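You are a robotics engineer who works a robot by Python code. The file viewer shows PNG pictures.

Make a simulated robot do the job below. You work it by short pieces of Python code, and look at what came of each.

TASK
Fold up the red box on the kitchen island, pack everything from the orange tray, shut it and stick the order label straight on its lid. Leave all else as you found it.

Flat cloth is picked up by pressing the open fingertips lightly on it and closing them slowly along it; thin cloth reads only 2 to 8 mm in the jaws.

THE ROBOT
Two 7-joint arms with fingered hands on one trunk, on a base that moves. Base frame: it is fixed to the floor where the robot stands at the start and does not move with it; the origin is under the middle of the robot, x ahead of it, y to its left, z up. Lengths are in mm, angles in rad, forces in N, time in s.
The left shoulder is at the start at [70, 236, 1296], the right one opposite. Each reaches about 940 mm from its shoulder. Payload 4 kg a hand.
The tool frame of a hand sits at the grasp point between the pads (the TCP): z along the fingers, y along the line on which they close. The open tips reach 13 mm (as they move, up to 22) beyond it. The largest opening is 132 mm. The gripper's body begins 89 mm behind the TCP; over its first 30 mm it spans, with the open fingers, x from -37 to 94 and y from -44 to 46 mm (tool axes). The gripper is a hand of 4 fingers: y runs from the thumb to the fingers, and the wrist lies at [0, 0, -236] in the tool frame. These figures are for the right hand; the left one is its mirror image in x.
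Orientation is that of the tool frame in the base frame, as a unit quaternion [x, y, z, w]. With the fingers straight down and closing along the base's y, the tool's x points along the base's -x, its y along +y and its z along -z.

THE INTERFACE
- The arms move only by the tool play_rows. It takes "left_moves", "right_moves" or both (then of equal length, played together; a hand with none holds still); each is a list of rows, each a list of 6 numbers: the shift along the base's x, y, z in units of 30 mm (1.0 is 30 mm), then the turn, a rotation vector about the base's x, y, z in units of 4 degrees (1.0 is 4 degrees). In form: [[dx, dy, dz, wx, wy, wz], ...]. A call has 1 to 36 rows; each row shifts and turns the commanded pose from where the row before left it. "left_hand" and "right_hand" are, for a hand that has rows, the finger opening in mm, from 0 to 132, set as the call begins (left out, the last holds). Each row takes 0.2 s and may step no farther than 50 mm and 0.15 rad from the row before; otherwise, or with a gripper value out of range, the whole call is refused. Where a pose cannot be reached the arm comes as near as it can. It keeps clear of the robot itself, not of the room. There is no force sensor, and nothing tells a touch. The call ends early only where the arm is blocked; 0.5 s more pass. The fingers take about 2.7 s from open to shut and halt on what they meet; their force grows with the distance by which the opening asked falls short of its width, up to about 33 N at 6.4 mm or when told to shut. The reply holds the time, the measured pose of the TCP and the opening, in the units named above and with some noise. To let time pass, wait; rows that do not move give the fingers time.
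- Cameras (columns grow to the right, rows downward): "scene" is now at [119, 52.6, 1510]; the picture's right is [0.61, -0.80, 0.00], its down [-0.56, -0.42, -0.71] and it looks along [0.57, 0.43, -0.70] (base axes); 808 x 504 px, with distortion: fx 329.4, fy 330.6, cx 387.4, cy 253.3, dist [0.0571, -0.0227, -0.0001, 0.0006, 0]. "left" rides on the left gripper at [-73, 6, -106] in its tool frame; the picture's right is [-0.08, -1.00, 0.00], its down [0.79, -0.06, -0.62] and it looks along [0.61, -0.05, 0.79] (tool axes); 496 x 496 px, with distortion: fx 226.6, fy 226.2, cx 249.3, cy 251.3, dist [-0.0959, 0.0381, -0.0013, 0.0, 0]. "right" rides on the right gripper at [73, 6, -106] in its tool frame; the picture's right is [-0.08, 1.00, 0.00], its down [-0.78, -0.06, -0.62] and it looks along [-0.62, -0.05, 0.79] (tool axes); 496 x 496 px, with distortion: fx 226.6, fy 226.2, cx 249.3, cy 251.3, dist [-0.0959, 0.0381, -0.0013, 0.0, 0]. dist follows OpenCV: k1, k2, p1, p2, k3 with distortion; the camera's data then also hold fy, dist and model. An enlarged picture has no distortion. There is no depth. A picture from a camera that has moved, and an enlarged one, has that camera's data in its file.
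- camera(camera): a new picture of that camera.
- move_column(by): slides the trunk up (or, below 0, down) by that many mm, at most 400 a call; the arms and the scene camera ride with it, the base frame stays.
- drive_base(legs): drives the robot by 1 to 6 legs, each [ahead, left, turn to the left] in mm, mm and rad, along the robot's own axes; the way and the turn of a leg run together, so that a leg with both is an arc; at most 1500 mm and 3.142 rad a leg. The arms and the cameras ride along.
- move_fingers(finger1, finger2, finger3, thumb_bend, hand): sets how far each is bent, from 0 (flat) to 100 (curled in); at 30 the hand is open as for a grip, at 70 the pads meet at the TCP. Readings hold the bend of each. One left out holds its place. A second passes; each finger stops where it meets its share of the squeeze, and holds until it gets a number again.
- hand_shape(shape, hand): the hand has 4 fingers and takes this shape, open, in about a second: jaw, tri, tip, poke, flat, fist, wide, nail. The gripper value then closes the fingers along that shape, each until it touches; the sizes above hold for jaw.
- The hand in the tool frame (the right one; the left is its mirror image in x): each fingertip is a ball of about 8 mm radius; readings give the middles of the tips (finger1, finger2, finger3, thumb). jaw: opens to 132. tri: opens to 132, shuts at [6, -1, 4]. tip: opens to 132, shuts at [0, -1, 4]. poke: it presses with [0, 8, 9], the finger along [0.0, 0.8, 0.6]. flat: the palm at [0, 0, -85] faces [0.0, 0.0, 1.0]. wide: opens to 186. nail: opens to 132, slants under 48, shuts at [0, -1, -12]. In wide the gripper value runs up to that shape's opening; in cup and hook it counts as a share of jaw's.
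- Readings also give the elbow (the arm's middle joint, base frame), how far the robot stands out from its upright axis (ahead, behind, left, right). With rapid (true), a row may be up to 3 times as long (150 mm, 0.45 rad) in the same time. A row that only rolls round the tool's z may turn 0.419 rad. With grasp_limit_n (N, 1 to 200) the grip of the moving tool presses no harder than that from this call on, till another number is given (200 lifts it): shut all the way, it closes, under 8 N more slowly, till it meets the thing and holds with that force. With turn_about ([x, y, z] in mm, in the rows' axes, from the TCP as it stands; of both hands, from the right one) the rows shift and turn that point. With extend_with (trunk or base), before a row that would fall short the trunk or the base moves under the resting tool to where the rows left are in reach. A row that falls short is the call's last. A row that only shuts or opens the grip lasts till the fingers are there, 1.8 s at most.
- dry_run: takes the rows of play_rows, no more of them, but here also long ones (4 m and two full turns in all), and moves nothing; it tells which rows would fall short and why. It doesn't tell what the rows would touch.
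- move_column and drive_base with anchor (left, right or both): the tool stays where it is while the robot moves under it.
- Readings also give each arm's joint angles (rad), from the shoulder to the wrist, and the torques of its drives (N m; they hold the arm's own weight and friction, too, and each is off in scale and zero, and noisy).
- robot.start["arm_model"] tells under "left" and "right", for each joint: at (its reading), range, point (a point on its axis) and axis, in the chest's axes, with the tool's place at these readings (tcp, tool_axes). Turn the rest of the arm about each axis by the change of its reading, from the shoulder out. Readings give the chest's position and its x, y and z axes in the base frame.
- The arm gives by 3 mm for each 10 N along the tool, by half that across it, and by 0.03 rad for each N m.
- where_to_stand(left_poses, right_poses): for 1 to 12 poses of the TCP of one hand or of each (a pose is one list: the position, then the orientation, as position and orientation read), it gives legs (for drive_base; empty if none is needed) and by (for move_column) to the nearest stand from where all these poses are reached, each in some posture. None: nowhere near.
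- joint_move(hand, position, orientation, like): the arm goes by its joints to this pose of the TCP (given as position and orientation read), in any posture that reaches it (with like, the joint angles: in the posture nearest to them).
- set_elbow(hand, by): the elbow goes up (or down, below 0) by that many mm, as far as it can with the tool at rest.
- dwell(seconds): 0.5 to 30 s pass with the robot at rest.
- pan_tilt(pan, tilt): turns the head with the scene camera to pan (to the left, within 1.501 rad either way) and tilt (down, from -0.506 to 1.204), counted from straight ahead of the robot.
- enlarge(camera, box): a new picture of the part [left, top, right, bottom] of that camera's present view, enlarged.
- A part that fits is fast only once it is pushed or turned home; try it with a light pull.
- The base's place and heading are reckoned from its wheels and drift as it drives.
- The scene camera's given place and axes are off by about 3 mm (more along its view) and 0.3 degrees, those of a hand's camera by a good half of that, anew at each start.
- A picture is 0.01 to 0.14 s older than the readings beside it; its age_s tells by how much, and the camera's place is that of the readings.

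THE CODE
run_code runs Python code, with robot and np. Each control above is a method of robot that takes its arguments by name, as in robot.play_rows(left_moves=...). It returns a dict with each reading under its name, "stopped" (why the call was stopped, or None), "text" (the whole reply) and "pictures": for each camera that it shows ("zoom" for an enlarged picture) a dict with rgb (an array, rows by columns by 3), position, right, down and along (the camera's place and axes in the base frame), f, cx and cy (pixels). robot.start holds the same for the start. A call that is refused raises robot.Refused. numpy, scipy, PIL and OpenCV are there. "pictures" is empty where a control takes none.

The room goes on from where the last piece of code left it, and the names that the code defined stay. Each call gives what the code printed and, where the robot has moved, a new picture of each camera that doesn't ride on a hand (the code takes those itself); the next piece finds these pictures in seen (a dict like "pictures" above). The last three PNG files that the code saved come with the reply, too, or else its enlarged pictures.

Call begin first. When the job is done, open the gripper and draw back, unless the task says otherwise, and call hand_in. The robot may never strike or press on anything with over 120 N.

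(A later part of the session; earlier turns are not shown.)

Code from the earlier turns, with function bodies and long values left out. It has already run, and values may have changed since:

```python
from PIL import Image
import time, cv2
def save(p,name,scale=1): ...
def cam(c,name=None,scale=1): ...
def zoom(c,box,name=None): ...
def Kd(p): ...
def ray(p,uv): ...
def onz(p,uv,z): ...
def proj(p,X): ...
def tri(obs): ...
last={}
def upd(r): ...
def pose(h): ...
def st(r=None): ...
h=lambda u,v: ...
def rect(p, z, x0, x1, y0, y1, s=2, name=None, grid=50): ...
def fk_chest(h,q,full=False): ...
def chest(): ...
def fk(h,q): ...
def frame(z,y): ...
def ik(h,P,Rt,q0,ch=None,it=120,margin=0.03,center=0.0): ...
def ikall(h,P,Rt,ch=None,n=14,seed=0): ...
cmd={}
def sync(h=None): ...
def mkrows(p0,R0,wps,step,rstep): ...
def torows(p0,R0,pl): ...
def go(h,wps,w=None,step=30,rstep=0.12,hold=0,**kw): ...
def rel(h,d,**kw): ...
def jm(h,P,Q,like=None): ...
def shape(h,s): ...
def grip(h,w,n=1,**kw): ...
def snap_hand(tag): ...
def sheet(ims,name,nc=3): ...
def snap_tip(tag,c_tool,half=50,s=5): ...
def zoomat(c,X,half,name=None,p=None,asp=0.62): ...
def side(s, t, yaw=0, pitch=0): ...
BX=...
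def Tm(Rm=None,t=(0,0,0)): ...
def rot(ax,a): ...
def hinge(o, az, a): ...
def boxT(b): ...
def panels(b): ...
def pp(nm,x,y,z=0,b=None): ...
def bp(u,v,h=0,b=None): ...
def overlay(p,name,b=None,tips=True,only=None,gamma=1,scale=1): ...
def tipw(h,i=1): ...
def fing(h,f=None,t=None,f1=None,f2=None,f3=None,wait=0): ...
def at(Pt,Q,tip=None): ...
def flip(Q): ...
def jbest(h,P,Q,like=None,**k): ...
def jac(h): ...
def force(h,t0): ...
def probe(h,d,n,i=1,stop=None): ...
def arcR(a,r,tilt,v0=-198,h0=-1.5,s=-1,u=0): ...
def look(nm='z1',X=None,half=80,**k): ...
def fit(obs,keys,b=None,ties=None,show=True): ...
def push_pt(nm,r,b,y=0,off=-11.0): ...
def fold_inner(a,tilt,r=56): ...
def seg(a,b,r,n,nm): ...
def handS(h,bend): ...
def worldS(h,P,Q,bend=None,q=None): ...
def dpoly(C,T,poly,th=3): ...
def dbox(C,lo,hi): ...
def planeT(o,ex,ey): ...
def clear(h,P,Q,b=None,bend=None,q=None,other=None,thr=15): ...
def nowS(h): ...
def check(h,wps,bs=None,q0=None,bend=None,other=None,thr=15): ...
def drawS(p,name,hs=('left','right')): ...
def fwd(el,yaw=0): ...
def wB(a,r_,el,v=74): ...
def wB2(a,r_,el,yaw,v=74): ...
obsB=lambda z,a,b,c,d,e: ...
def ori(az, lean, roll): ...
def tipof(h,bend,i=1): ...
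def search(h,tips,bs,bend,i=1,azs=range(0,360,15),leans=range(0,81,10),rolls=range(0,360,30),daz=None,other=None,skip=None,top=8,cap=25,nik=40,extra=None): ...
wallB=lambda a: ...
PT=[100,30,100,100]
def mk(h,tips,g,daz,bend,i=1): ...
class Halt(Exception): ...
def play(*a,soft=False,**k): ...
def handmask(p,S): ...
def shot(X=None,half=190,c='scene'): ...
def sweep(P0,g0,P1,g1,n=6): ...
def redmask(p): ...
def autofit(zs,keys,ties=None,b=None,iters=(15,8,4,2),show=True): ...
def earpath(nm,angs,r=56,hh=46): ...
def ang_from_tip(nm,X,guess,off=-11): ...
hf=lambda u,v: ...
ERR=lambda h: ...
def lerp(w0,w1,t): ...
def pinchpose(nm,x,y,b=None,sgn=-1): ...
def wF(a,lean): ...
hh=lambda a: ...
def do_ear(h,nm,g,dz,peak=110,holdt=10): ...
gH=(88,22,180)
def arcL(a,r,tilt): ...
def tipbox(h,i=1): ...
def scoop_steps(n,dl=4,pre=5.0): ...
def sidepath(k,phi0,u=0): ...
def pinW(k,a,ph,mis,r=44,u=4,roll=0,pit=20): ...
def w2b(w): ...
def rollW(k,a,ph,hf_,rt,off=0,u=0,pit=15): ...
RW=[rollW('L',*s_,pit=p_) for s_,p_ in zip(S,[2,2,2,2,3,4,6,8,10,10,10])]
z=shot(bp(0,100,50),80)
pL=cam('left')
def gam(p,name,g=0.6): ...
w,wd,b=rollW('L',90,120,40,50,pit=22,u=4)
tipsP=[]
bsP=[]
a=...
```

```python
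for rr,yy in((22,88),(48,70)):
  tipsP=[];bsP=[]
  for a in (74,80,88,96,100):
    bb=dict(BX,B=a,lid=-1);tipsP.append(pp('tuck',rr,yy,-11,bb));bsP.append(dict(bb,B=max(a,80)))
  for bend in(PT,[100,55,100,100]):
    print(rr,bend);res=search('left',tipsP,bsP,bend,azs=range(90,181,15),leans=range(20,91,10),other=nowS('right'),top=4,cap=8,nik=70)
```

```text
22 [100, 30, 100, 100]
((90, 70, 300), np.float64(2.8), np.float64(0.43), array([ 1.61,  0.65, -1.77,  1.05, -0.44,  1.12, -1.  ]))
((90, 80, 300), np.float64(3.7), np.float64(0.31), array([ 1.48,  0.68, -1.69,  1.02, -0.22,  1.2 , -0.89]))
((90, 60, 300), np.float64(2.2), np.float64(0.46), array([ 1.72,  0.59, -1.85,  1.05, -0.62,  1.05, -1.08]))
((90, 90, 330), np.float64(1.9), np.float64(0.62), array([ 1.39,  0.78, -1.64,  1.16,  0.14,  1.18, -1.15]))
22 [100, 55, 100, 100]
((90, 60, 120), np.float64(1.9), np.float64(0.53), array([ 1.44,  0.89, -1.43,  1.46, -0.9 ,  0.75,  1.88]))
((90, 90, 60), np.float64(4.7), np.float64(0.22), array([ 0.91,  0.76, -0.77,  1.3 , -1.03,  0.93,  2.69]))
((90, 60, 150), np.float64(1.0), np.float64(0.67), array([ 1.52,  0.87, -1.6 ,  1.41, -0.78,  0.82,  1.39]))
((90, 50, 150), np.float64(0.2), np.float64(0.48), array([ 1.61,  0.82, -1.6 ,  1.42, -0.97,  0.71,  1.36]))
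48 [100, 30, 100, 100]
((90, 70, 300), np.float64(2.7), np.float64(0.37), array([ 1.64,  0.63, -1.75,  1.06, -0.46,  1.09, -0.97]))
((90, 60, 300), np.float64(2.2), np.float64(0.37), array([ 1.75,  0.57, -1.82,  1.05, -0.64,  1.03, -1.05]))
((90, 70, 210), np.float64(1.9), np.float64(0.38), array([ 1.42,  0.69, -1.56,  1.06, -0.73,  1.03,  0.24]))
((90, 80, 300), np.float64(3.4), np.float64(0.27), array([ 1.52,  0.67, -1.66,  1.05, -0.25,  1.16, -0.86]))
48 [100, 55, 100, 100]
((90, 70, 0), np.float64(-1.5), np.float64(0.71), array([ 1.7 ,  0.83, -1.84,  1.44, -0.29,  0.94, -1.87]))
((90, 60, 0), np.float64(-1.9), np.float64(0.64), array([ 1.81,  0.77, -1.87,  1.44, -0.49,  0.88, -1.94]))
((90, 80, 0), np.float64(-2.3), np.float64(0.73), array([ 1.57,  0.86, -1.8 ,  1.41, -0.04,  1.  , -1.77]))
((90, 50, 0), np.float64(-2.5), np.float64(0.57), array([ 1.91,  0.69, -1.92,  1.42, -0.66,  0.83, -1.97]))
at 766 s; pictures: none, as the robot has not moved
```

```python
tipsP=[];bsP=[]
for a in (72,80,88,95,99):
    bb=dict(BX,B=a,lid=-1);tipsP.append(pp('tuck',24,90,-11,bb));bsP.append(dict(bb,B=max(a,80)))
gP=(88,72,300);WP=mk('left',tipsP,gP,[0]*5,PT)
PL=cmd['left'][0]
pathL=[(PL+[-5,25,110],cmd['left'][1])]+sweep(PL+[-5,25,110],gH,(600,40,1100),(95,50,240),3)+sweep((600,40,1100),(95,50,240),(660,60,1140),gP,2)+[(WP[0][0]+[0,75,0],WP[0][1]),WP[0]]
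check('left',pathL+WP[1:],[BX]*len(pathL)+bsP[1:],bend=PT,thr=20,other=nowS('right'))
go('left',pathL[:1],step=12,quiet=True);sync('left')
z=shot(bp(0,40,60),150);overlay(z,'z0',gamma=0.8)
go('left',pathL[1:4],step=25,quiet=True)
fing('left',f1=100,f2=30,f3=100,wait=1.5)
```

```text
0 [ 600. -112.  969.] ik0/0.00 [ 1.51  0.66 -1.59  1.74 -1.18  0.13  1.06] m0.28 | 
1 [ 600.  -62. 1012.] ik0/0.00 [ 1.53  0.89 -1.56  1.81 -1.1   0.29  0.64] m0.36 | 
2 [ 600.  -11. 1056.] ik0/0.00 [ 1.56  1.08 -1.54  1.82 -1.04  0.48  0.22] m0.42 | 
3 [ 600.   40. 1100.] ik0/0.00 [ 1.59  1.23 -1.54  1.77 -1.    0.68 -0.18] m0.47 | 
4 [ 630.   50. 1120.] ik0/0.00 [ 1.6   1.16 -1.61  1.55 -0.91  0.94 -0.82] m0.55 | 
5 [ 660.   60. 1140.] ik0/0.00 [ 1.62  1.05 -1.74  1.3  -0.78  1.24 -1.37] m0.69 | 
6 [ 838.  -13. 1133.] ik21/0.01 [ 1.45  0.26 -1.89  0.06  0.    1.74 -0.73] m0.03 | 
7 [ 838.  -88. 1133.] ik7/0.01 [ 1.45  0.17 -1.89  0.09  0.    1.64 -0.7 ] m0.05 | 
8 [ 804.  -88. 1144.] ik0/0.00 [ 1.54  0.13 -1.99  0.06 -0.9   1.7  -1.51] m0.03 | tuck/f2tip:0 tuck/f2m:4 lid/f2tip:17
9 [ 769.  -87. 1149.] ik0/0.00 [ 1.58  0.13 -2.15  0.12 -1.43  1.83 -2.02] m0.04 | tuck/f2tip:0 tuck/f2m:6 lid/f2tip:17
10 [ 739.  -87. 1150.] ik0/0.00 [ 1.37  0.54 -1.04  0.81 -1.44  0.81 -1.77] m0.03 | tuck/f2tip:0 tuck/f2m:7 lid/f2tip:17
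11 [ 721.  -87. 1148.] ik0/0.00 [ 1.27  0.59 -0.9   0.98 -1.43  0.71 -1.69] m0.04 | tuck/f2tip:0 tuck/f2m:7 lid/f2tip:17
left bend [100.0, 30.0, 100.0, 100.0] [[-23.1, -21.4, -44.3], [-0.4, 73.7, 5.3], [23.0, -21.2, -44.0], [0.0, 23.9, -46.3]]
at 775 s; pictures: scene, z0.png
```

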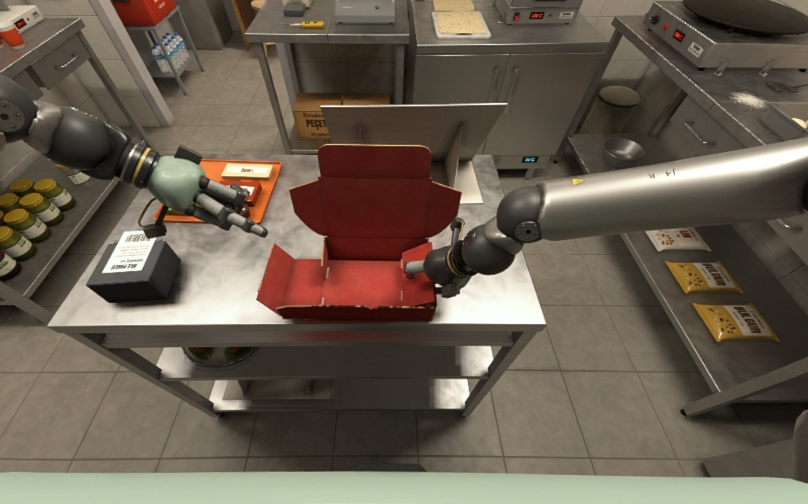

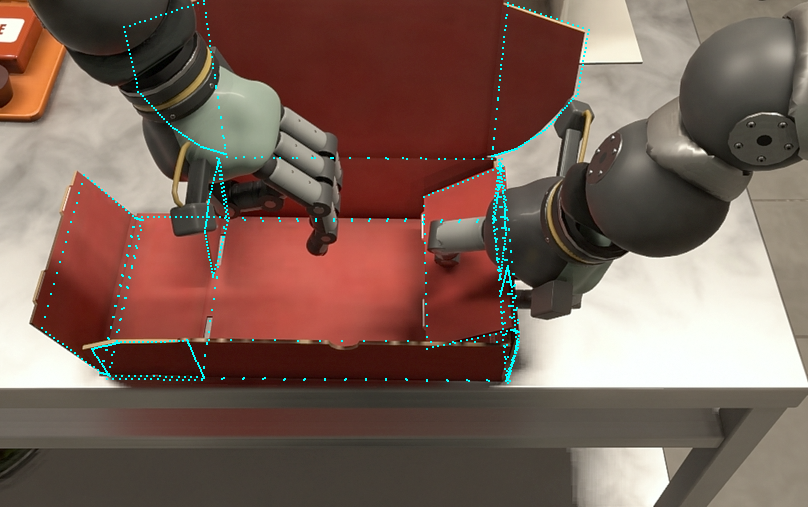

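```python
z=shot(bp(0,0,100),190);autofit(z,['x','y','yaw','B'],iters=(8,4,2))
B0=BX['B'];tipsP=[];bsP=[]
for a in (B0-4.5,B0,88,95,99):
    bb=dict(BX,B=a,lid=-1);tipsP.append(pp('tuck',24,90,-11,bb));bsP.append(dict(bb,B=max(a,B0)))
gP=(95,72,300);WP=mk('left',tipsP,gP,[0]*5,PT)
pathL=sweep((600,40,1100),(95,50,240),(680,40,1140),gP,3)+[(WP[0][0]+[-5,50,0],WP[0][1]),WP[0]]
check('left',pathL+WP[1:],[BX]*len(pathL)+bsP[1:],bend=PT,thr=20,other=nowS('right'))
print(robot.dry_run(left_moves=torows(*cmd['left'],mkrows(*cmd['left'],pathL,25,0.12)))['text'][:400])
go('left',pathL,step=25)
go('left',WP[1:4],step=10)
BX.update(B=89,lid=7);z=shot(bp(0,0,100),190);overlay(z,'z1',gamma=0.8)
a=zoomat('right',bp(-75,112,68),60);gam(a,'r1')
```

```text
{'x': 606.4, 'y': -161.8, 'yaw': -181.1, 'B': 81.6} n 254 med 1.41 inl 0.61
0 [ 627.   40. 1113.] ik0/0.00 [ 1.52  1.19 -1.51  1.66 -0.92  0.79 -0.56] m0.55 | 
1 [ 653.   40. 1127.] ik0/0.00 [ 1.51  1.15 -1.54  1.53 -0.8   0.92 -0.9 ] m0.67 | 
2 [ 680.   40. 1140.] ik0/0.00 [ 1.49  1.1  -1.56  1.41 -0.65  1.05 -1.19] m0.82 | 
3 [ 815.  -26. 1140.] ik0/0.00 [ 1.56  0.55 -1.74  0.68 -0.6   1.28 -1.19] m0.65 | 
4 [ 820.  -76. 1140.] ik0/0.00 [ 1.54  0.51 -1.66  0.72 -0.62  1.18 -1.18] m0.69 | tuck/f2tip:20
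5 [ 801.  -75. 1145.] ik0/0.00 [ 1.52  0.6  -1.58  0.89 -0.67  1.08 -1.19] m0.80 | tuck/f2tip:-0 tuck/f2m:2 lid/f2tip:17
6 [ 773.  -75. 1149.] ik0/0.00 [ 1.48  0.71 -1.49  1.08 -0.7   0.97 -1.18] m0.77 | tuck/f2tip:0 tuck/f2m:3 lid/f2tip:17
7 [ 742.  -74. 1150.] ik0/0.00 [ 1.43  0.81 -1.41  1.27 -0.7   0.89 -1.14] m0.77 | tuck/f2tip:0 tuck/f2m:4 lid/f2tip:17
8 [ 725.  -74. 1148.] ik0/0.00 [ 1.4   0.86 -1.38  1.36 -0.69  0.85 -1.12] m0.78 | tuck/f2tip:0 tuck/f2m:5 lid/f2tip:17
every row is in reach
left fingertips at the last pose, as now bent (base frame): [[846.0, -29.0, 1147.0], [755.0, -75.0, 1105.0], [824.0, -44.0, 1185.0], [795.0, -31.0, 1144.0]]
t=780.5 stopped=None
 left p=[820.4, -75.8, 1141.1] y=[-0.88  0.08 -0.48] z=[ 0.08 -0.95 -0.31] w=35.1 fingers
 right p=[596.9, -267.5, 915.7] y=[-0.01 -0.95 -0.32] z=[ 0.38  0.3  -0.88] w=44.4 jaw
   left err [ 0.6 -0.1  0.7] [ 0.1 -0.1  0.1] q [ 1.56  0.54 -1.66  0.78 -0.59  1.15 -1.13]
t=782.7 stopped=None
 left p=[741.3, -75.2, 1150.8] y=[-0.88  0.08 -0.48] z=[ 0.09 -0.95 -0.31] w=35.9 fingers
 right p=[596.7, -267.1, 915.8] y=[-0.01 -0.95 -0.32] z=[ 0.38  0.3  -0.88] w=44.4 jaw
   left err [-0.9 -1.   1.1] [ 0.2 -0.2  0.2] q [ 1.47  0.83 -1.47  1.32 -0.63  0.88 -1.07]
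at 783 s; pictures: scene, z1.png, r1.png
```

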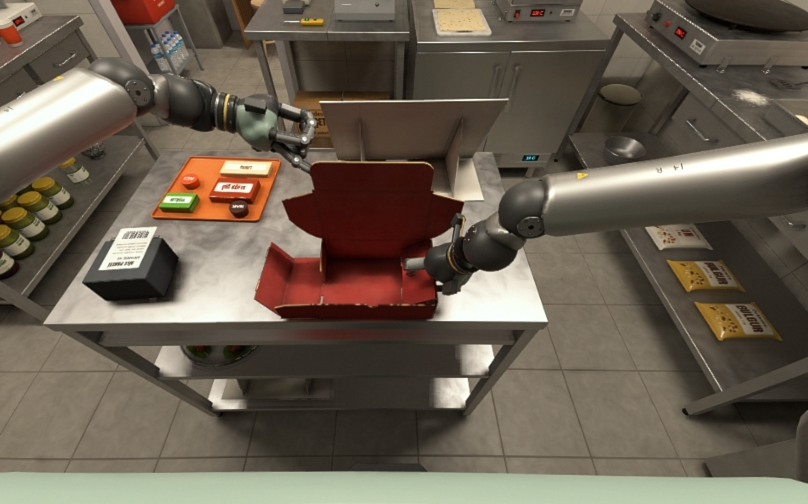

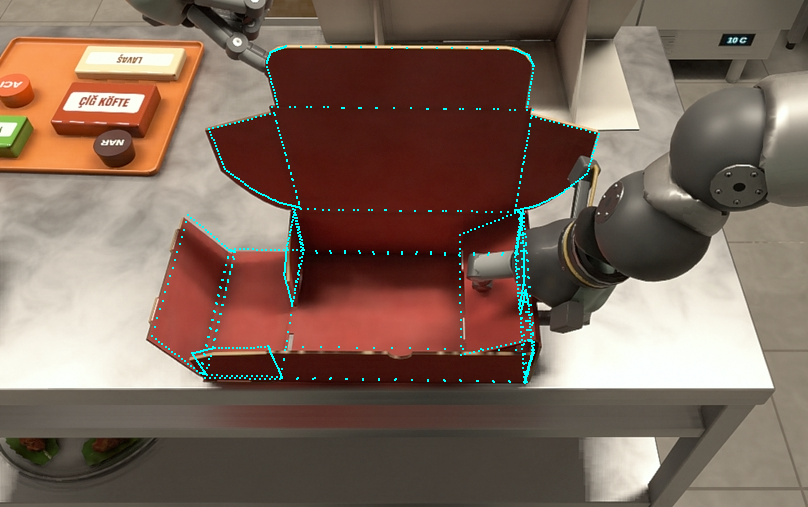

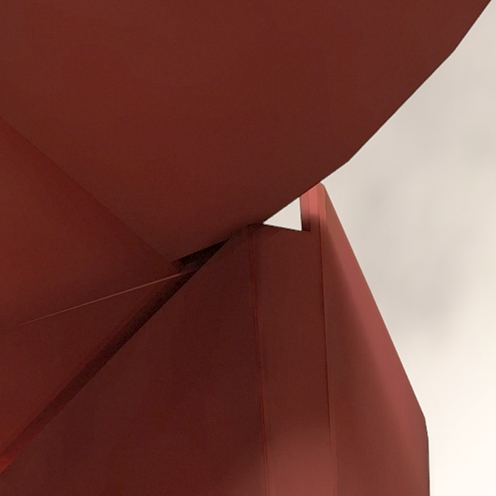

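```python
tb=lambda h:[(np.linalg.inv(boxT(BX))@np.r_[tipw(h,i),1])[:3].round(1) for i in range(4)]
print(tb('right'),last['right_bend'])
for s_ in[(90,130,37,50),(90,140,34,48),(90,150,31,47)]:
    w,wd,b=rollW('L',*s_,pit=22,u=4);go('right',w,w=wd,step=4,rstep=0.08,quiet=True);print(round(wd),last['right_grip_width'],ERR('right'),tb('right'))
BX.update(b)
z=shot(bp(0,60,50),130);overlay(z,'z1',gamma=0.8);pL=cam('right');overlay(pL,'r1',scale=2,gamma=0.7)
```

```text
[array([-15.4, 133.4,  47. ]), array([  6.2, 130.5,  39.1]), array([ 26.6, 130.3,  28.8]), array([ 6. , 74.2, 60.6])] [57.0, 58.0, 56.0, 56.0]
46 46.3 [ 1.1 -1.4 -0.3] [array([-18.3, 131.7,  43.4]), array([  3. , 130.6,  34.5]), array([ 23.7, 129.6,  25. ]), array([ 3.2, 71.2, 52.6])]
39 36.5 [-0.2  0.3 -0.9] [array([-18.1, 128.2,  40.5]), array([  3.2, 128.5,  31.6]), array([ 24.4, 127. ,  23.2]), array([ 5.4, 77.8, 44.7])]
32 29.6 [-0.2  0.4 -1.3] [array([-17.5, 128.1,  36.6]), array([  3.7, 125.9,  28.3]), array([ 26.1, 126.4,  19.4]), array([ 4.8, 83.2, 38.7])]
at 786 s; pictures: scene, z1.png, r1.png
```

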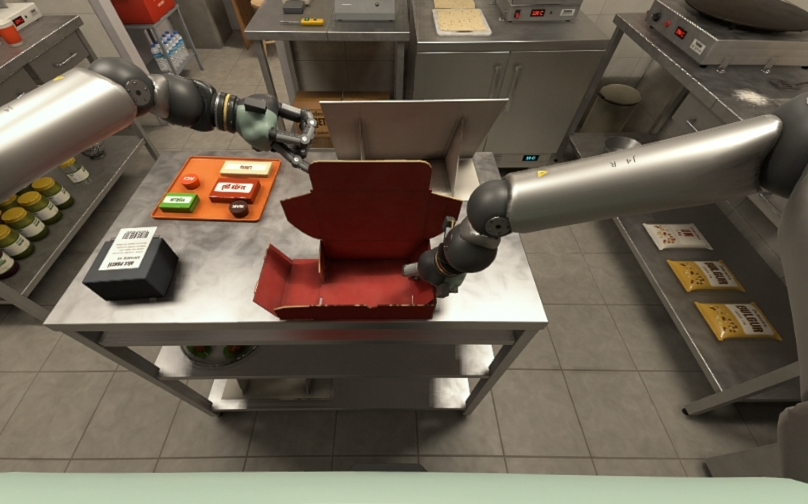

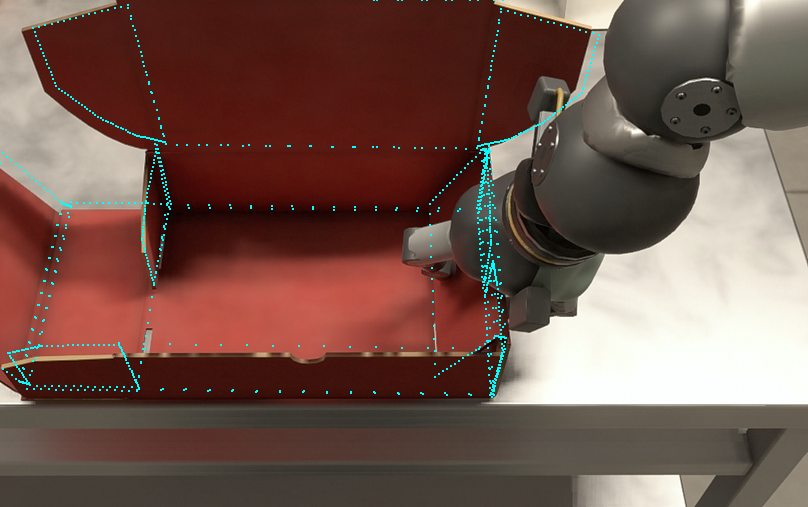

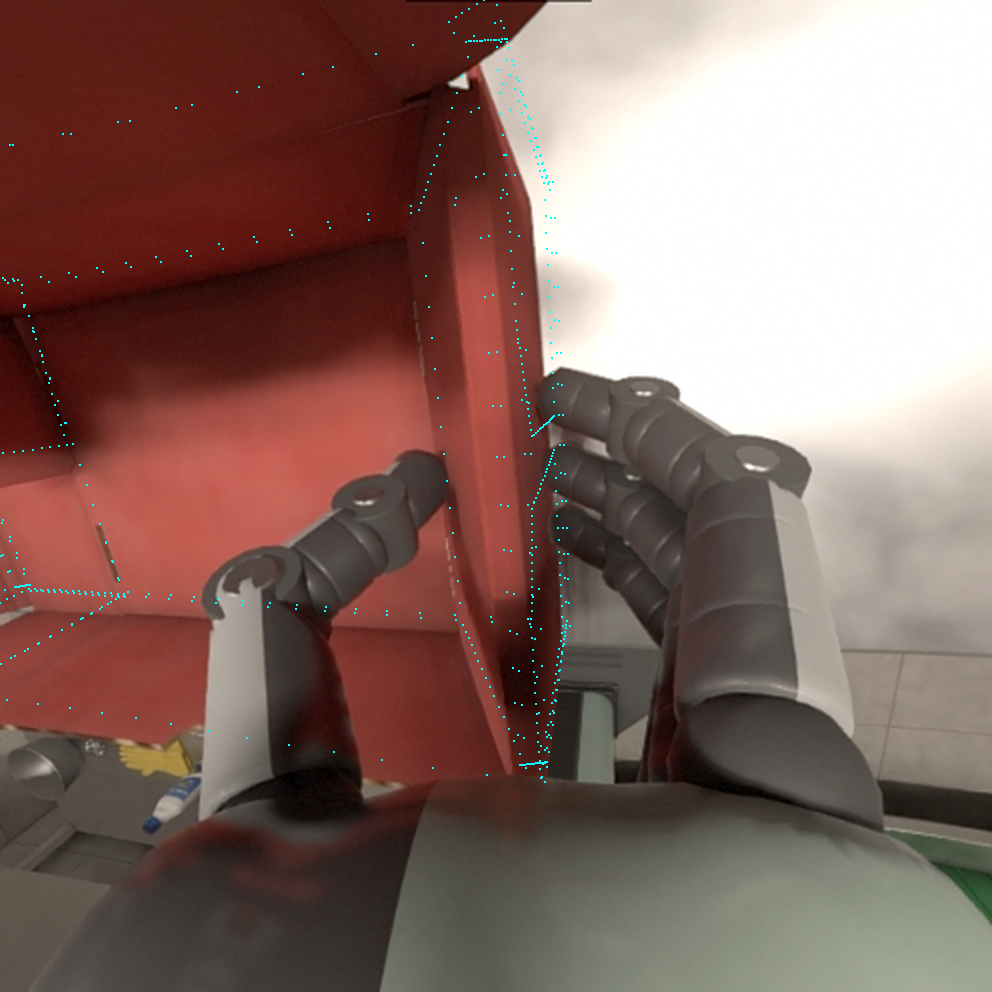

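```python
z=shot(bp(0,0,100),190);autofit(z,['x','y','yaw'],iters=(8,4,2))
for s_ in[(90,160,29,46),(90,170,28,45),(90,180,27,45)]:
    w,wd,b=rollW('L',*s_,pit=20,u=2);go('right',w,w=wd,step=4,rstep=0.08,quiet=True);print(round(wd),last['right_grip_width'],ERR('right'),tb('right'))
BX.update(b)
grip('right',0,n=3,grasp_limit_n=25);print(last['right_grip_width'],ERR('right'),tb('right'))
z=shot(bp(0,60,50),130);overlay(z,'z1',gamma=0.8);pL=cam('right');overlay(pL,'r1',scale=2,gamma=0.7)
```

```text
{'x': 600.2, 'y': -158.2, 'yaw': -180.5} n 286 med 1.93 inl 0.53
25 19.7 [-0.9 -0.4 -1. ] [array([-18.2, 125.6,  35.3]), array([  2.5, 124.9,  27.3]), array([ 24.1, 125.8,  18.5]), array([ 3.6, 96.1, 35. ])]
17 17.3 [0.6 0.8 0.6] [array([-20.6, 127. ,  34.6]), array([  1.3, 127.7,  27.6]), array([ 23.5, 127. ,  19.5]), array([ 2.2, 98.4, 33.9])]
10 12.2 [0.1 1.1 0.4] [array([-19.7, 126.4,  35. ]), array([  2.3, 126.5,  26.2]), array([ 23.4, 126.9,  18.2]), array([  3. , 104.2,  30.8])]
t=790.5 stopped=None
 left p=[741.3, -74.8, 1150.9] y=[-0.88  0.08 -0.48] z=[ 0.08 -0.95 -0.31] w=35.2 fingers
 right p=[595.8, -275.2, 894.4] y=[-0.01 -1.   -0.09] z=[ 0.34  0.08 -0.94] w=11.8 jaw
   right err [0.1 1.3 0.3] [-0.3 -0.   0.2] q [ 1.73  0.45 -2.11  1.98 -0.95 -0.39 -1.67]
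11.8 [0.1 1.3 0.3] [array([-19.2, 125.8,  34.7]), array([  2.3, 126.3,  26.1]), array([ 23.5, 126.8,  18.1]), array([  2.7, 104.1,  30.5])]
at 790 s; pictures: scene, z1.png, r1.png
```

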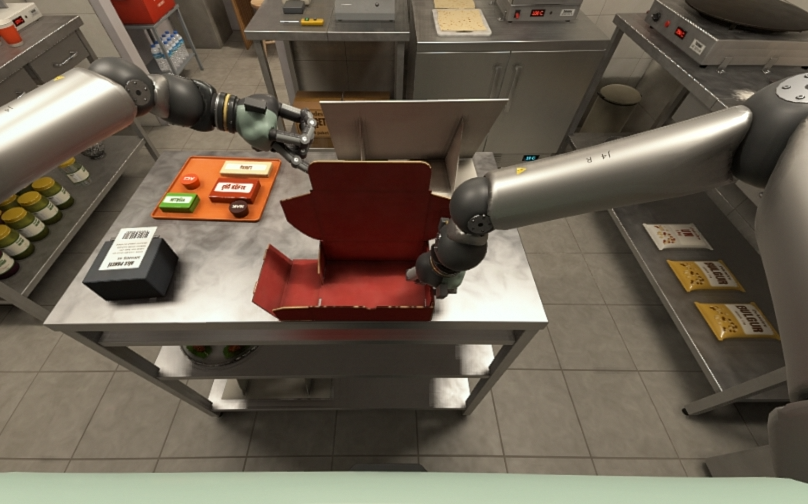

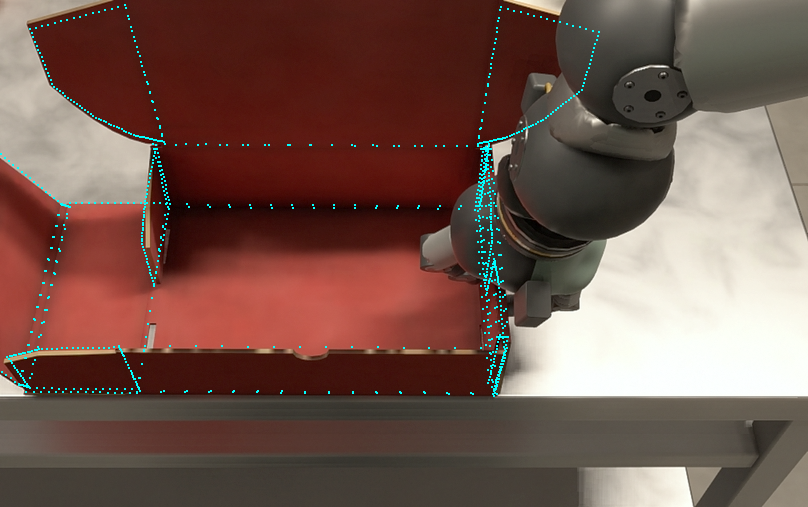

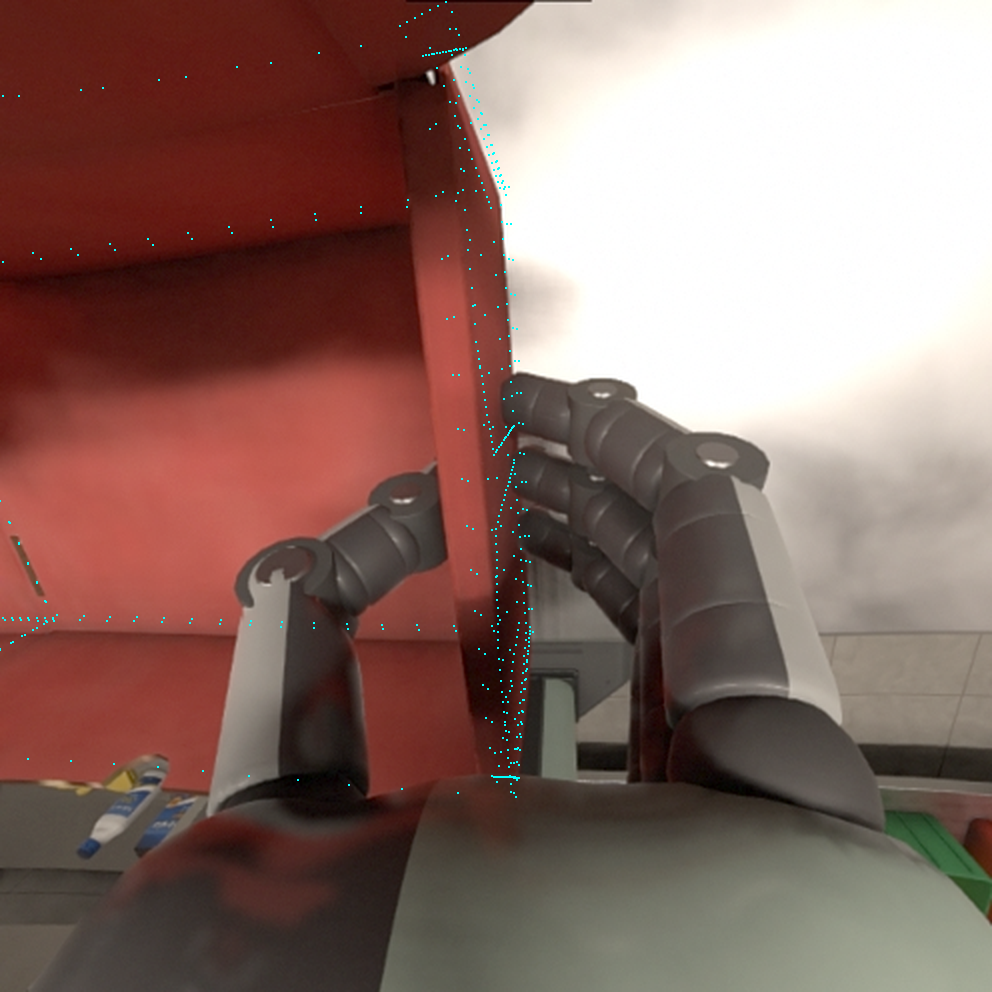

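```python
upd(robot.dwell(seconds=4))
go('left',[WP[2],WP[1],WP[0],(WP[0][0]+[-5,60,0],WP[0][1])],step=15,quiet=True)
go('left',sweep(cmd['left'][0],gP,(620,110,1130),(110,65,300),2),step=30,quiet=True)
rel('right',(25,0,0),step=5,quiet=True)
grip('right',40,n=2,quiet=True)
P,Q=cmd['right']
go('right',[(P+[-10,0,100],Q),(P+[-50,-120,130],ori(260,35,0))],step=20,quiet=True)
BX.update(x=625,B=85,lid=0,L=90,L1=90,L2=90)
z=shot(bp(0,0,100),190);autofit(z,['x','y','yaw','B'],iters=(10,6,3,2));overlay(z,'z1',gamma=0.8)
a=zoomat('scene',bp(0,112,35),65);gam(a,'z2')
```

```text
{'x': 621.6, 'y': -170.1, 'yaw': -178.6, 'B': 88.9} n 367 med 1.53 inl 0.6
at 807 s; pictures: scene, z1.png, z2.png
```

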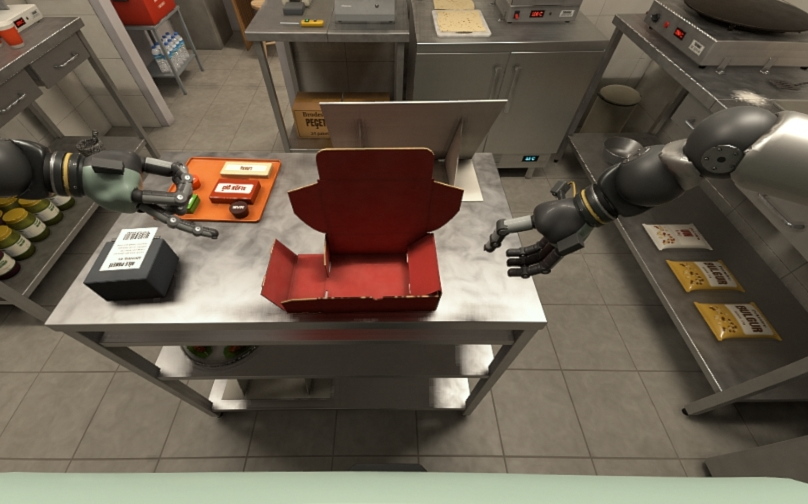

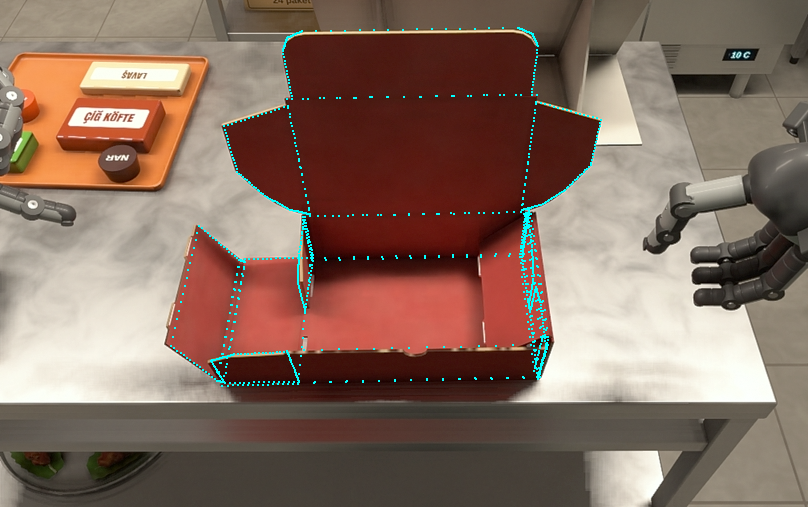

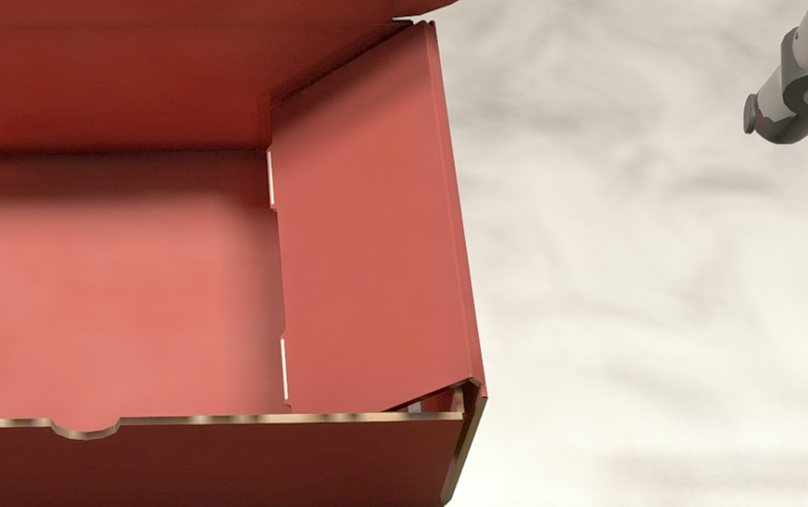

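```python
BX.update(L1=68,L2=68,L=87)
shape('left','jaw');grip('left',132,n=2,quiet=True)
Qo=frame([0,-0.35,-1],[-1,0,0])
o=ikall('left',(590,-60,1000),Qo)
print(o[:2])
pathL=[(np.array([600,60,1080.]),ori(100,45,290)),(np.array([590,-10,1030.]),ori(90,25,270)),(np.array([590,-60,1005.]),ori(90,22,270))]
print(pathL[-1][1].as_matrix().round(2))
check('left',pathL,bend=[30]*4,thr=25)
go('left',pathL,step=25)
a=zoomat('left',pp('L2',70,-42),45);gam(a,'l1',0.7)
a=zoomat('scene',pp('R2',70,-42),22);gam(a,'z1',0.7)
pL=cam('left');overlay(pL,'l2',scale=2,gamma=0.7)
```

```text
[(np.float64(0.1654884488316315), array([ 1.553,  0.775, -1.535,  1.824, -1.301,  0.159, -0.497]), array([ 412.517,  265.394, 1291.579])), (np.float64(0.07894149090603642), array([ 1.458,  0.766, -1.4  ,  1.809, -1.387,  0.113, -0.521]), array([ 413.069,  263.315, 1269.975]))]
[[ 0.   -1.    0.  ]
 [-0.93 -0.   -0.37]
 [ 0.37  0.   -0.93]]
0 [ 600.   60. 1080.] ik0/0.00 [ 1.53  1.26 -1.47  1.81 -1.05  0.56 -1.02] m0.42 | 
1 [ 590.  -10. 1030.] ik0/0.00 [ 1.58  0.94 -1.52  1.83 -1.28  0.29 -0.62] m0.19 | dR/thtip:24
2 [ 590.  -60. 1005.] ik0/0.00 [ 1.56  0.81 -1.54  1.83 -1.26  0.19 -0.51] m0.21 | lid/thtip:25 dR/thtip:25
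t=813.0 stopped=None
 left p=[590.4, -63.5, 1006.8] y=[-1.  0.  0.] z=[-0.   -0.38 -0.93] w=130.9 jaw
 right p=[571.9, -397.2, 1023.4] y=[-0.14 -0.81 -0.57] z=[ 0.1   0.56 -0.82] w=41.2 jaw
   left err [ 0.4 -3.5  1.8] [-0.1  0.1 -0. ] q [ 1.56  0.81 -1.54  1.85 -1.26  0.19 -0.5 ]
at 813 s; pictures: scene, l1.png, z1.png, l2.png
```

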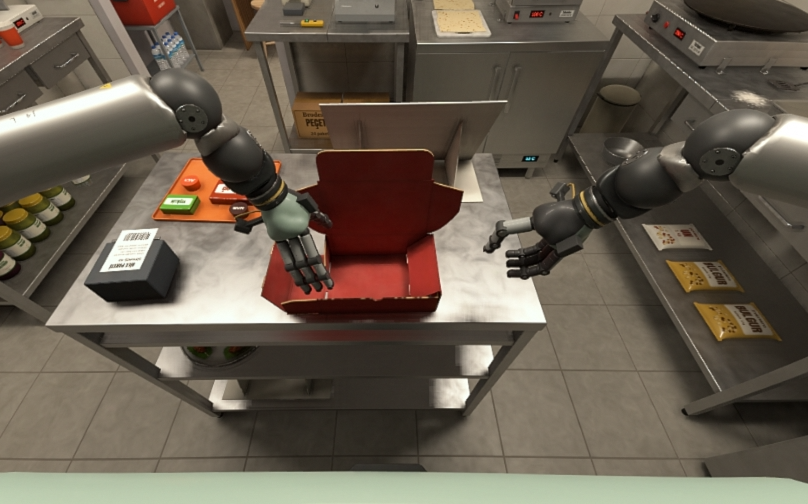

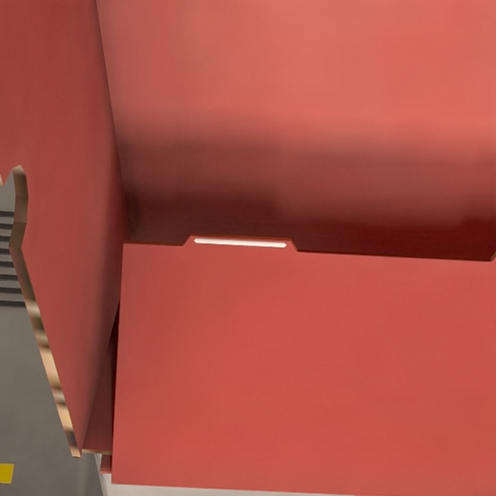

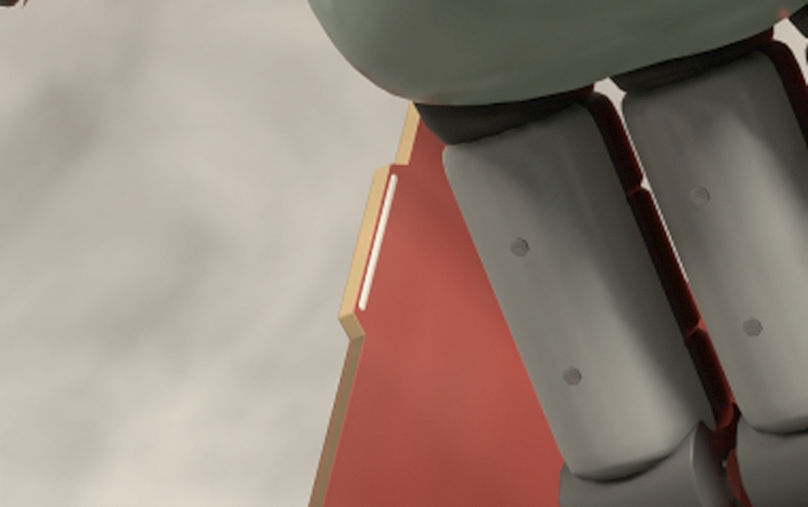

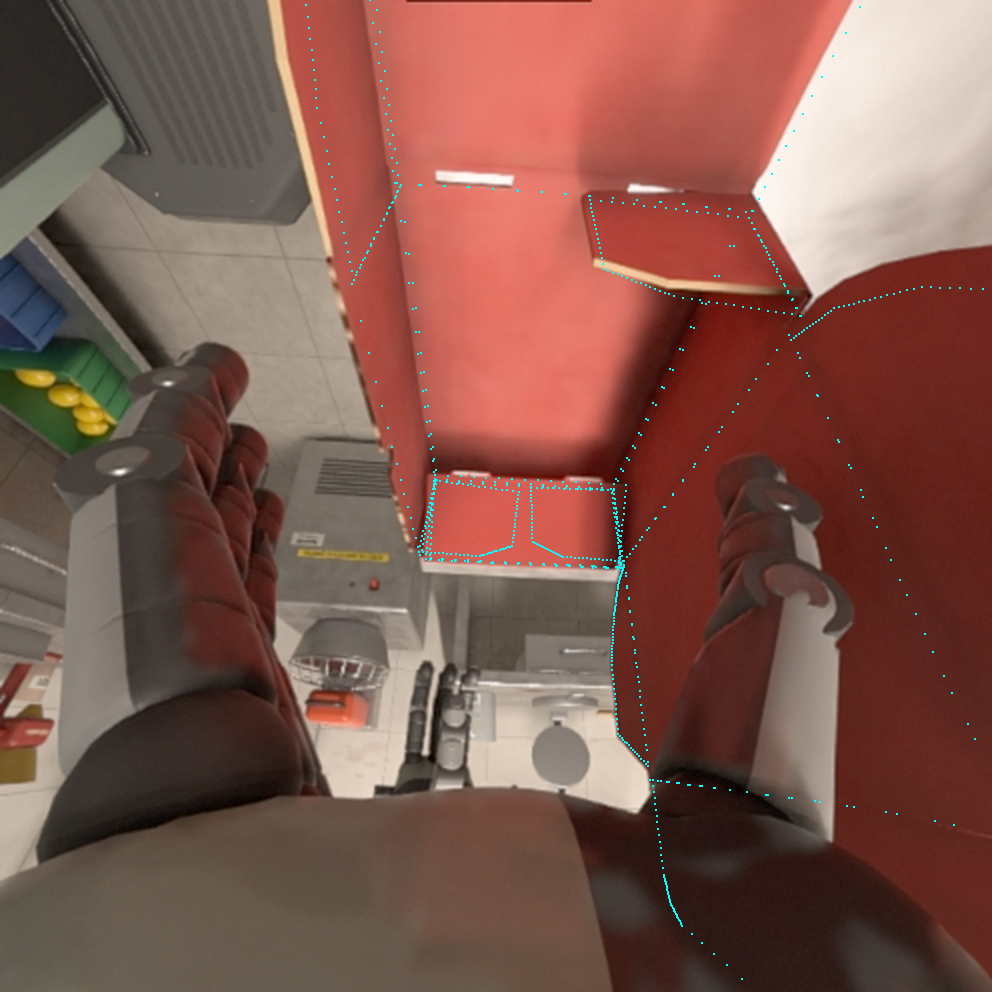

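```python
import inspect
_autofit=autofit
_hm=handmask
def handmask(p,S):
    m=_hm(p,S)
    if BX['F']>45 and 'dist' not in p:
        mm=np.zeros(m.shape,'u1');poly=proj(p,[bp(79,-205,12),bp(79,125,12),bp(150,125,-3),bp(150,-205,-3)])
        cv2.fillPoly(mm,[np.round(poly).astype('i4')],1);m=m|(mm>0)
    return m
z=shot(bp(0,0,100),190);autofit(z,['x','y','yaw','B','lid'],iters=(6,3,2));overlay(z,'z1',gamma=0.8)
w,wd,b=rollW('L',88,138,36,46,off=8,pit=15,u=0)
sync('right')
pre=(w[0]+[-10,0,95],w[1])
check('right',[pre,w],bend=[w2b(wd)]*4,thr=15,other=nowS('left'))
go('right',[pre],w=wd,step=20,quiet=True);sync('right');go('right',w,step=10,quiet=True)
for s_ in[(90,145,33,48),(90,158,29,48),(90,168,26,48)]:
    w,wd,b=rollW('L',*s_,pit=15,u=0);go('right',w,w=wd,step=4,rstep=0.08,quiet=True);print(round(wd),last['right_grip_width'],ERR('right'),tb('right'))
BX.update(b)
a=zoomat('left',bp(0,112,15),60);gam(a,'l1',0.7)
w,wd,b=rollW('L',90,180,22,50,pit=12,u=0);go('right',w,w=wd,step=4,rstep=0.08,quiet=True);print(round(wd),last['right_grip_width'],ERR('right'),tb('right'))
grip('right',0,n=3,grasp_limit_n=33);print(last['right_grip_width'],ERR('right'),tb('right'))
BX.update(b)
a=zoomat('left',bp(0,112,15),60);gam(a,'l2',0.7)
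```

```text
{'x': 622.8, 'y': -169.1, 'yaw': -178.8, 'B': 90.0, 'lid': -1.2} n 206 med 0.71 inl 0.67
0 [ 614. -277. 1007.] ik0/0.00 [ 1.88  0.66 -1.98  1.99 -0.92 -0.04 -1.81] m0.52 | 
1 [ 624. -277.  912.] ik0/0.00 [ 1.69  0.62 -2.06  1.87 -0.77 -0.16 -1.93] m0.51 | L/f3tip:6 L2/thtip:7 eFL/f3tip:9 eBL/f2tip:11
36 39.0 [-1.  -0.3  1.2] [array([-21.3, 131.6,  38.1]), array([  1.3, 130.8,  31.9]), array([ 22.9, 130.4,  26. ]), array([ 1.4, 78.6, 44.2])]
27 23.0 [-1.4 -1.2  0.9] [array([-20.7, 125.7,  36.7]), array([  1.3, 127.4,  30.2]), array([ 23.8, 126.2,  25. ]), array([ 2.1, 96.5, 37. ])]
19 17.3 [-0.  -0.1  0.8] [array([-22.1, 127.5,  30.7]), array([ -0.2, 126.7,  24.6]), array([ 21.8, 127.1,  19.8]), array([ 0.2, 96.6, 31.1])]
10 13.2 [-2.4  0.5  2. ] [array([-19.9, 128.1,  28.4]), array([  1.9, 128.7,  22.8]), array([ 25.5, 128.3,  17.3]), array([  3.2, 107.4,  28. ])]
t=823.2 stopped=None
 left p=[590.1, -60.8, 1006.5] y=[-1.  0.  0.] z=[ 0.   -0.38 -0.93] w=130.9 jaw
 right p=[621.9, -287.3, 891.3] y=[ 0.02 -1.   -0.09] z=[ 0.2   0.09 -0.98] w=11.2 jaw
   right err [-2.4  0.2  2.1] [-0.5  0.2  0.1] q [ 1.71  0.45 -2.09  1.78 -0.95 -0.14 -1.86]
11.2 [-2.4  0.2  2.1] [array([-19.9, 128.4,  28.5]), array([  2.7, 128.4,  23.5]), array([ 24.6, 127. ,  19. ]), array([  3.1, 107.7,  28. ])]
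at 823 s; pictures: scene, z1.png, l1.png, l2.png
```

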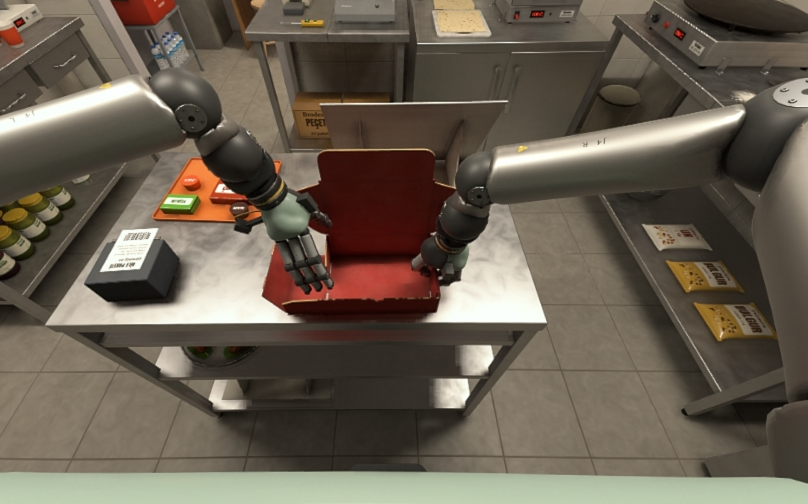

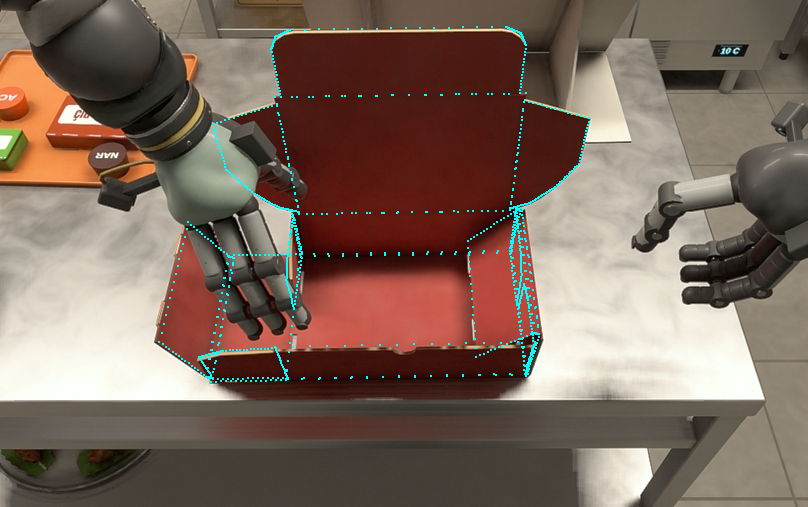

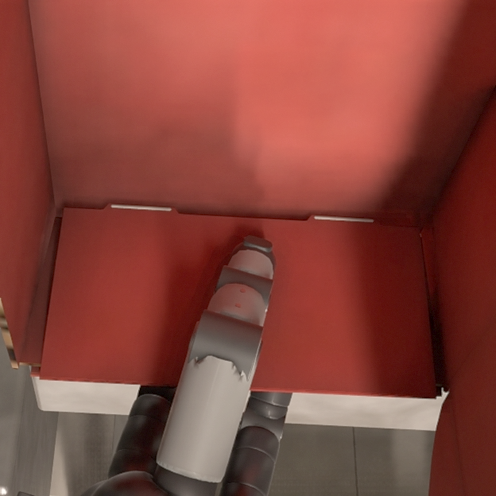

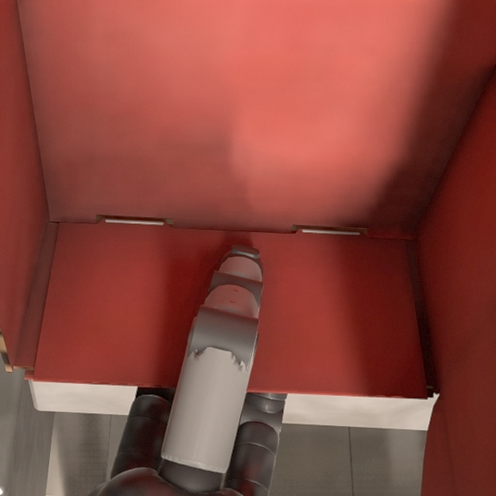

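```python
a1=zoomat('left',bp(42,114,3),20);gam(a1,'l1',0.7)
a2=zoomat('left',bp(-42,114,3),20);gam(a2,'l2',0.7)
a=zoomat('scene',bp(76,116,62),16);gam(a,'z1',0.7)
```

```text
at 823 s; pictures: l1.png, l2.png, z1.png
```

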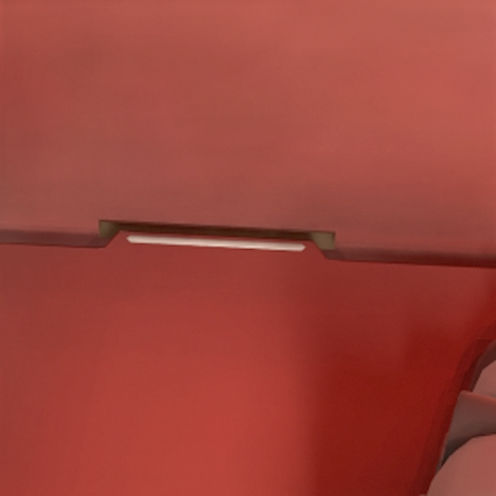

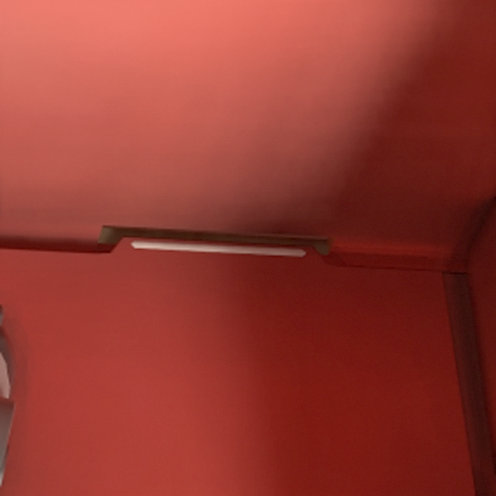

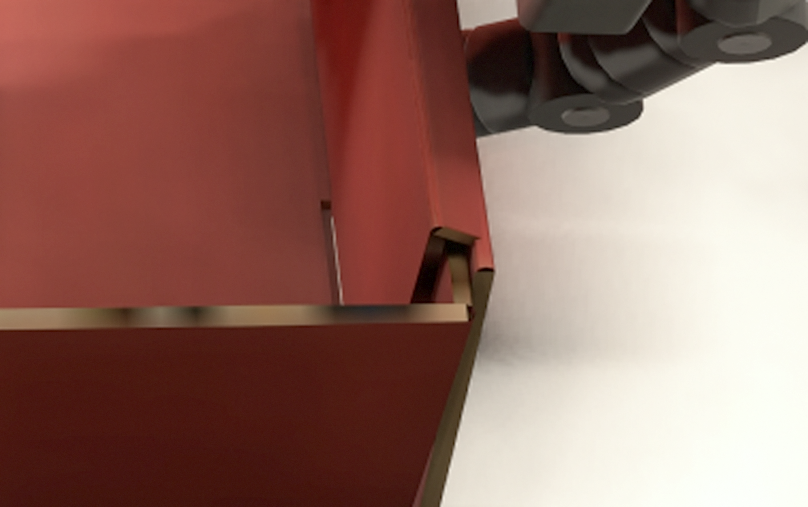

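```python
for u_ in (50,60):
  for bend in(PT,[100,45,100,100]):
    print(u_,bend);res=search('left',[bp(u_,113.5,84)],[BX],bend,azs=range(75,196,15),leans=range(0,71,10),other=nowS('right'),top=5,cap=8,nik=50)
```

```text
50 [100, 30, 100, 100]
((135, 50, 270), np.float64(9.5), np.float64(0.51), array([ 1.12,  0.66, -1.52,  2.01, -0.51, -0.67, -0.02]))
((105, 60, 90), np.float64(14.6), np.float64(0.41), array([ 0.84,  0.68, -1.39,  2.08, -0.43, -0.33,  2.6 ]))
((120, 60, 120), np.float64(13.4), np.float64(0.41), array([ 0.48,  0.61, -1.19,  2.1 , -0.27, -0.61,  1.85]))
((150, 50, 150), np.float64(12.2), np.float64(0.45), array([ 0.55,  0.36, -1.54,  2.06,  0.68, -1.22,  0.97]))
((150, 50, 270), np.float64(11.1), np.float64(0.42), array([ 1.12,  0.6 , -1.57,  2.09, -0.58, -1.01,  0.27]))
50 [100, 45, 100, 100]
((150, 60, 120), np.float64(9.4), np.float64(0.49), array([ 0.26,  0.24, -1.3 ,  2.02,  0.8 , -0.95,  1.07]))
((165, 70, 120), np.float64(9.4), np.float64(0.38), array([ 0.02, -0.03, -1.21,  1.81,  1.05, -0.5 ,  0.81]))
((165, 60, 150), np.float64(7.6), np.float64(0.34), array([ 0.02, -0.03, -1.17,  1.89,  1.12, -0.72,  0.16]))
((150, 70, 120), np.float64(6.6), np.float64(0.55), array([ 0.18,  0.27, -1.29,  1.97,  0.77, -0.66,  1.1 ]))
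((165, 60, 120), np.float64(11.2), np.float64(0.29), array([ 0.05, -0.1 , -1.19,  1.86,  1.18, -0.73,  0.63]))
60 [100, 30, 100, 100]
((90, 70, 90), np.float64(15.5), np.float64(0.58), array([ 0.88,  0.75, -1.45,  1.93, -0.37,  0.17,  2.42]))
((135, 60, 150), np.float64(11.2), np.float64(0.42), array([ 0.53,  0.58, -1.5 ,  2.09,  0.3 , -0.79,  1.17]))
((150, 60, 90), np.float64(12.6), np.float64(0.43), array([ 0.08,  0.02, -1.19,  2.01,  0.9 , -0.89,  1.24]))
((150, 40, 270), np.float64(9.9), np.float64(0.41), array([ 1.28,  0.48, -1.56,  2.04, -1.06, -0.84,  0.75]))
((150, 40, 150), np.float64(15.1), np.float64(0.41), array([ 0.38,  0.27, -1.08,  2.11, -0.46, -1.45,  1.65]))
60 [100, 45, 100, 100]
((135, 60, 120), np.float64(12.5), np.float64(0.39), array([ 0.49,  0.52, -1.36,  2.12,  0.17, -0.88,  1.7 ]))
((120, 60, 90), np.float64(8.3), np.float64(0.39), array([ 0.69,  0.62, -1.32,  2.13, -0.29, -0.64,  2.56]))
((105, 60, 90), np.float64(10.4), np.float64(0.4), array([ 0.86,  0.69, -1.38,  2.05, -0.44, -0.29,  2.6 ]))
((165, 60, 120), np.float64(13.9), np.float64(0.35), array([ 1.03,  0.07, -1.71,  1.89, -1.01, -1.62, -2.66]))
((135, 50, 120), np.float64(13.5), np.float64(0.38), array([ 0.61,  0.46, -1.23,  2.13, -0.45, -1.06,  2.22]))
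at 823 s; pictures: none, as the robot has not moved
```

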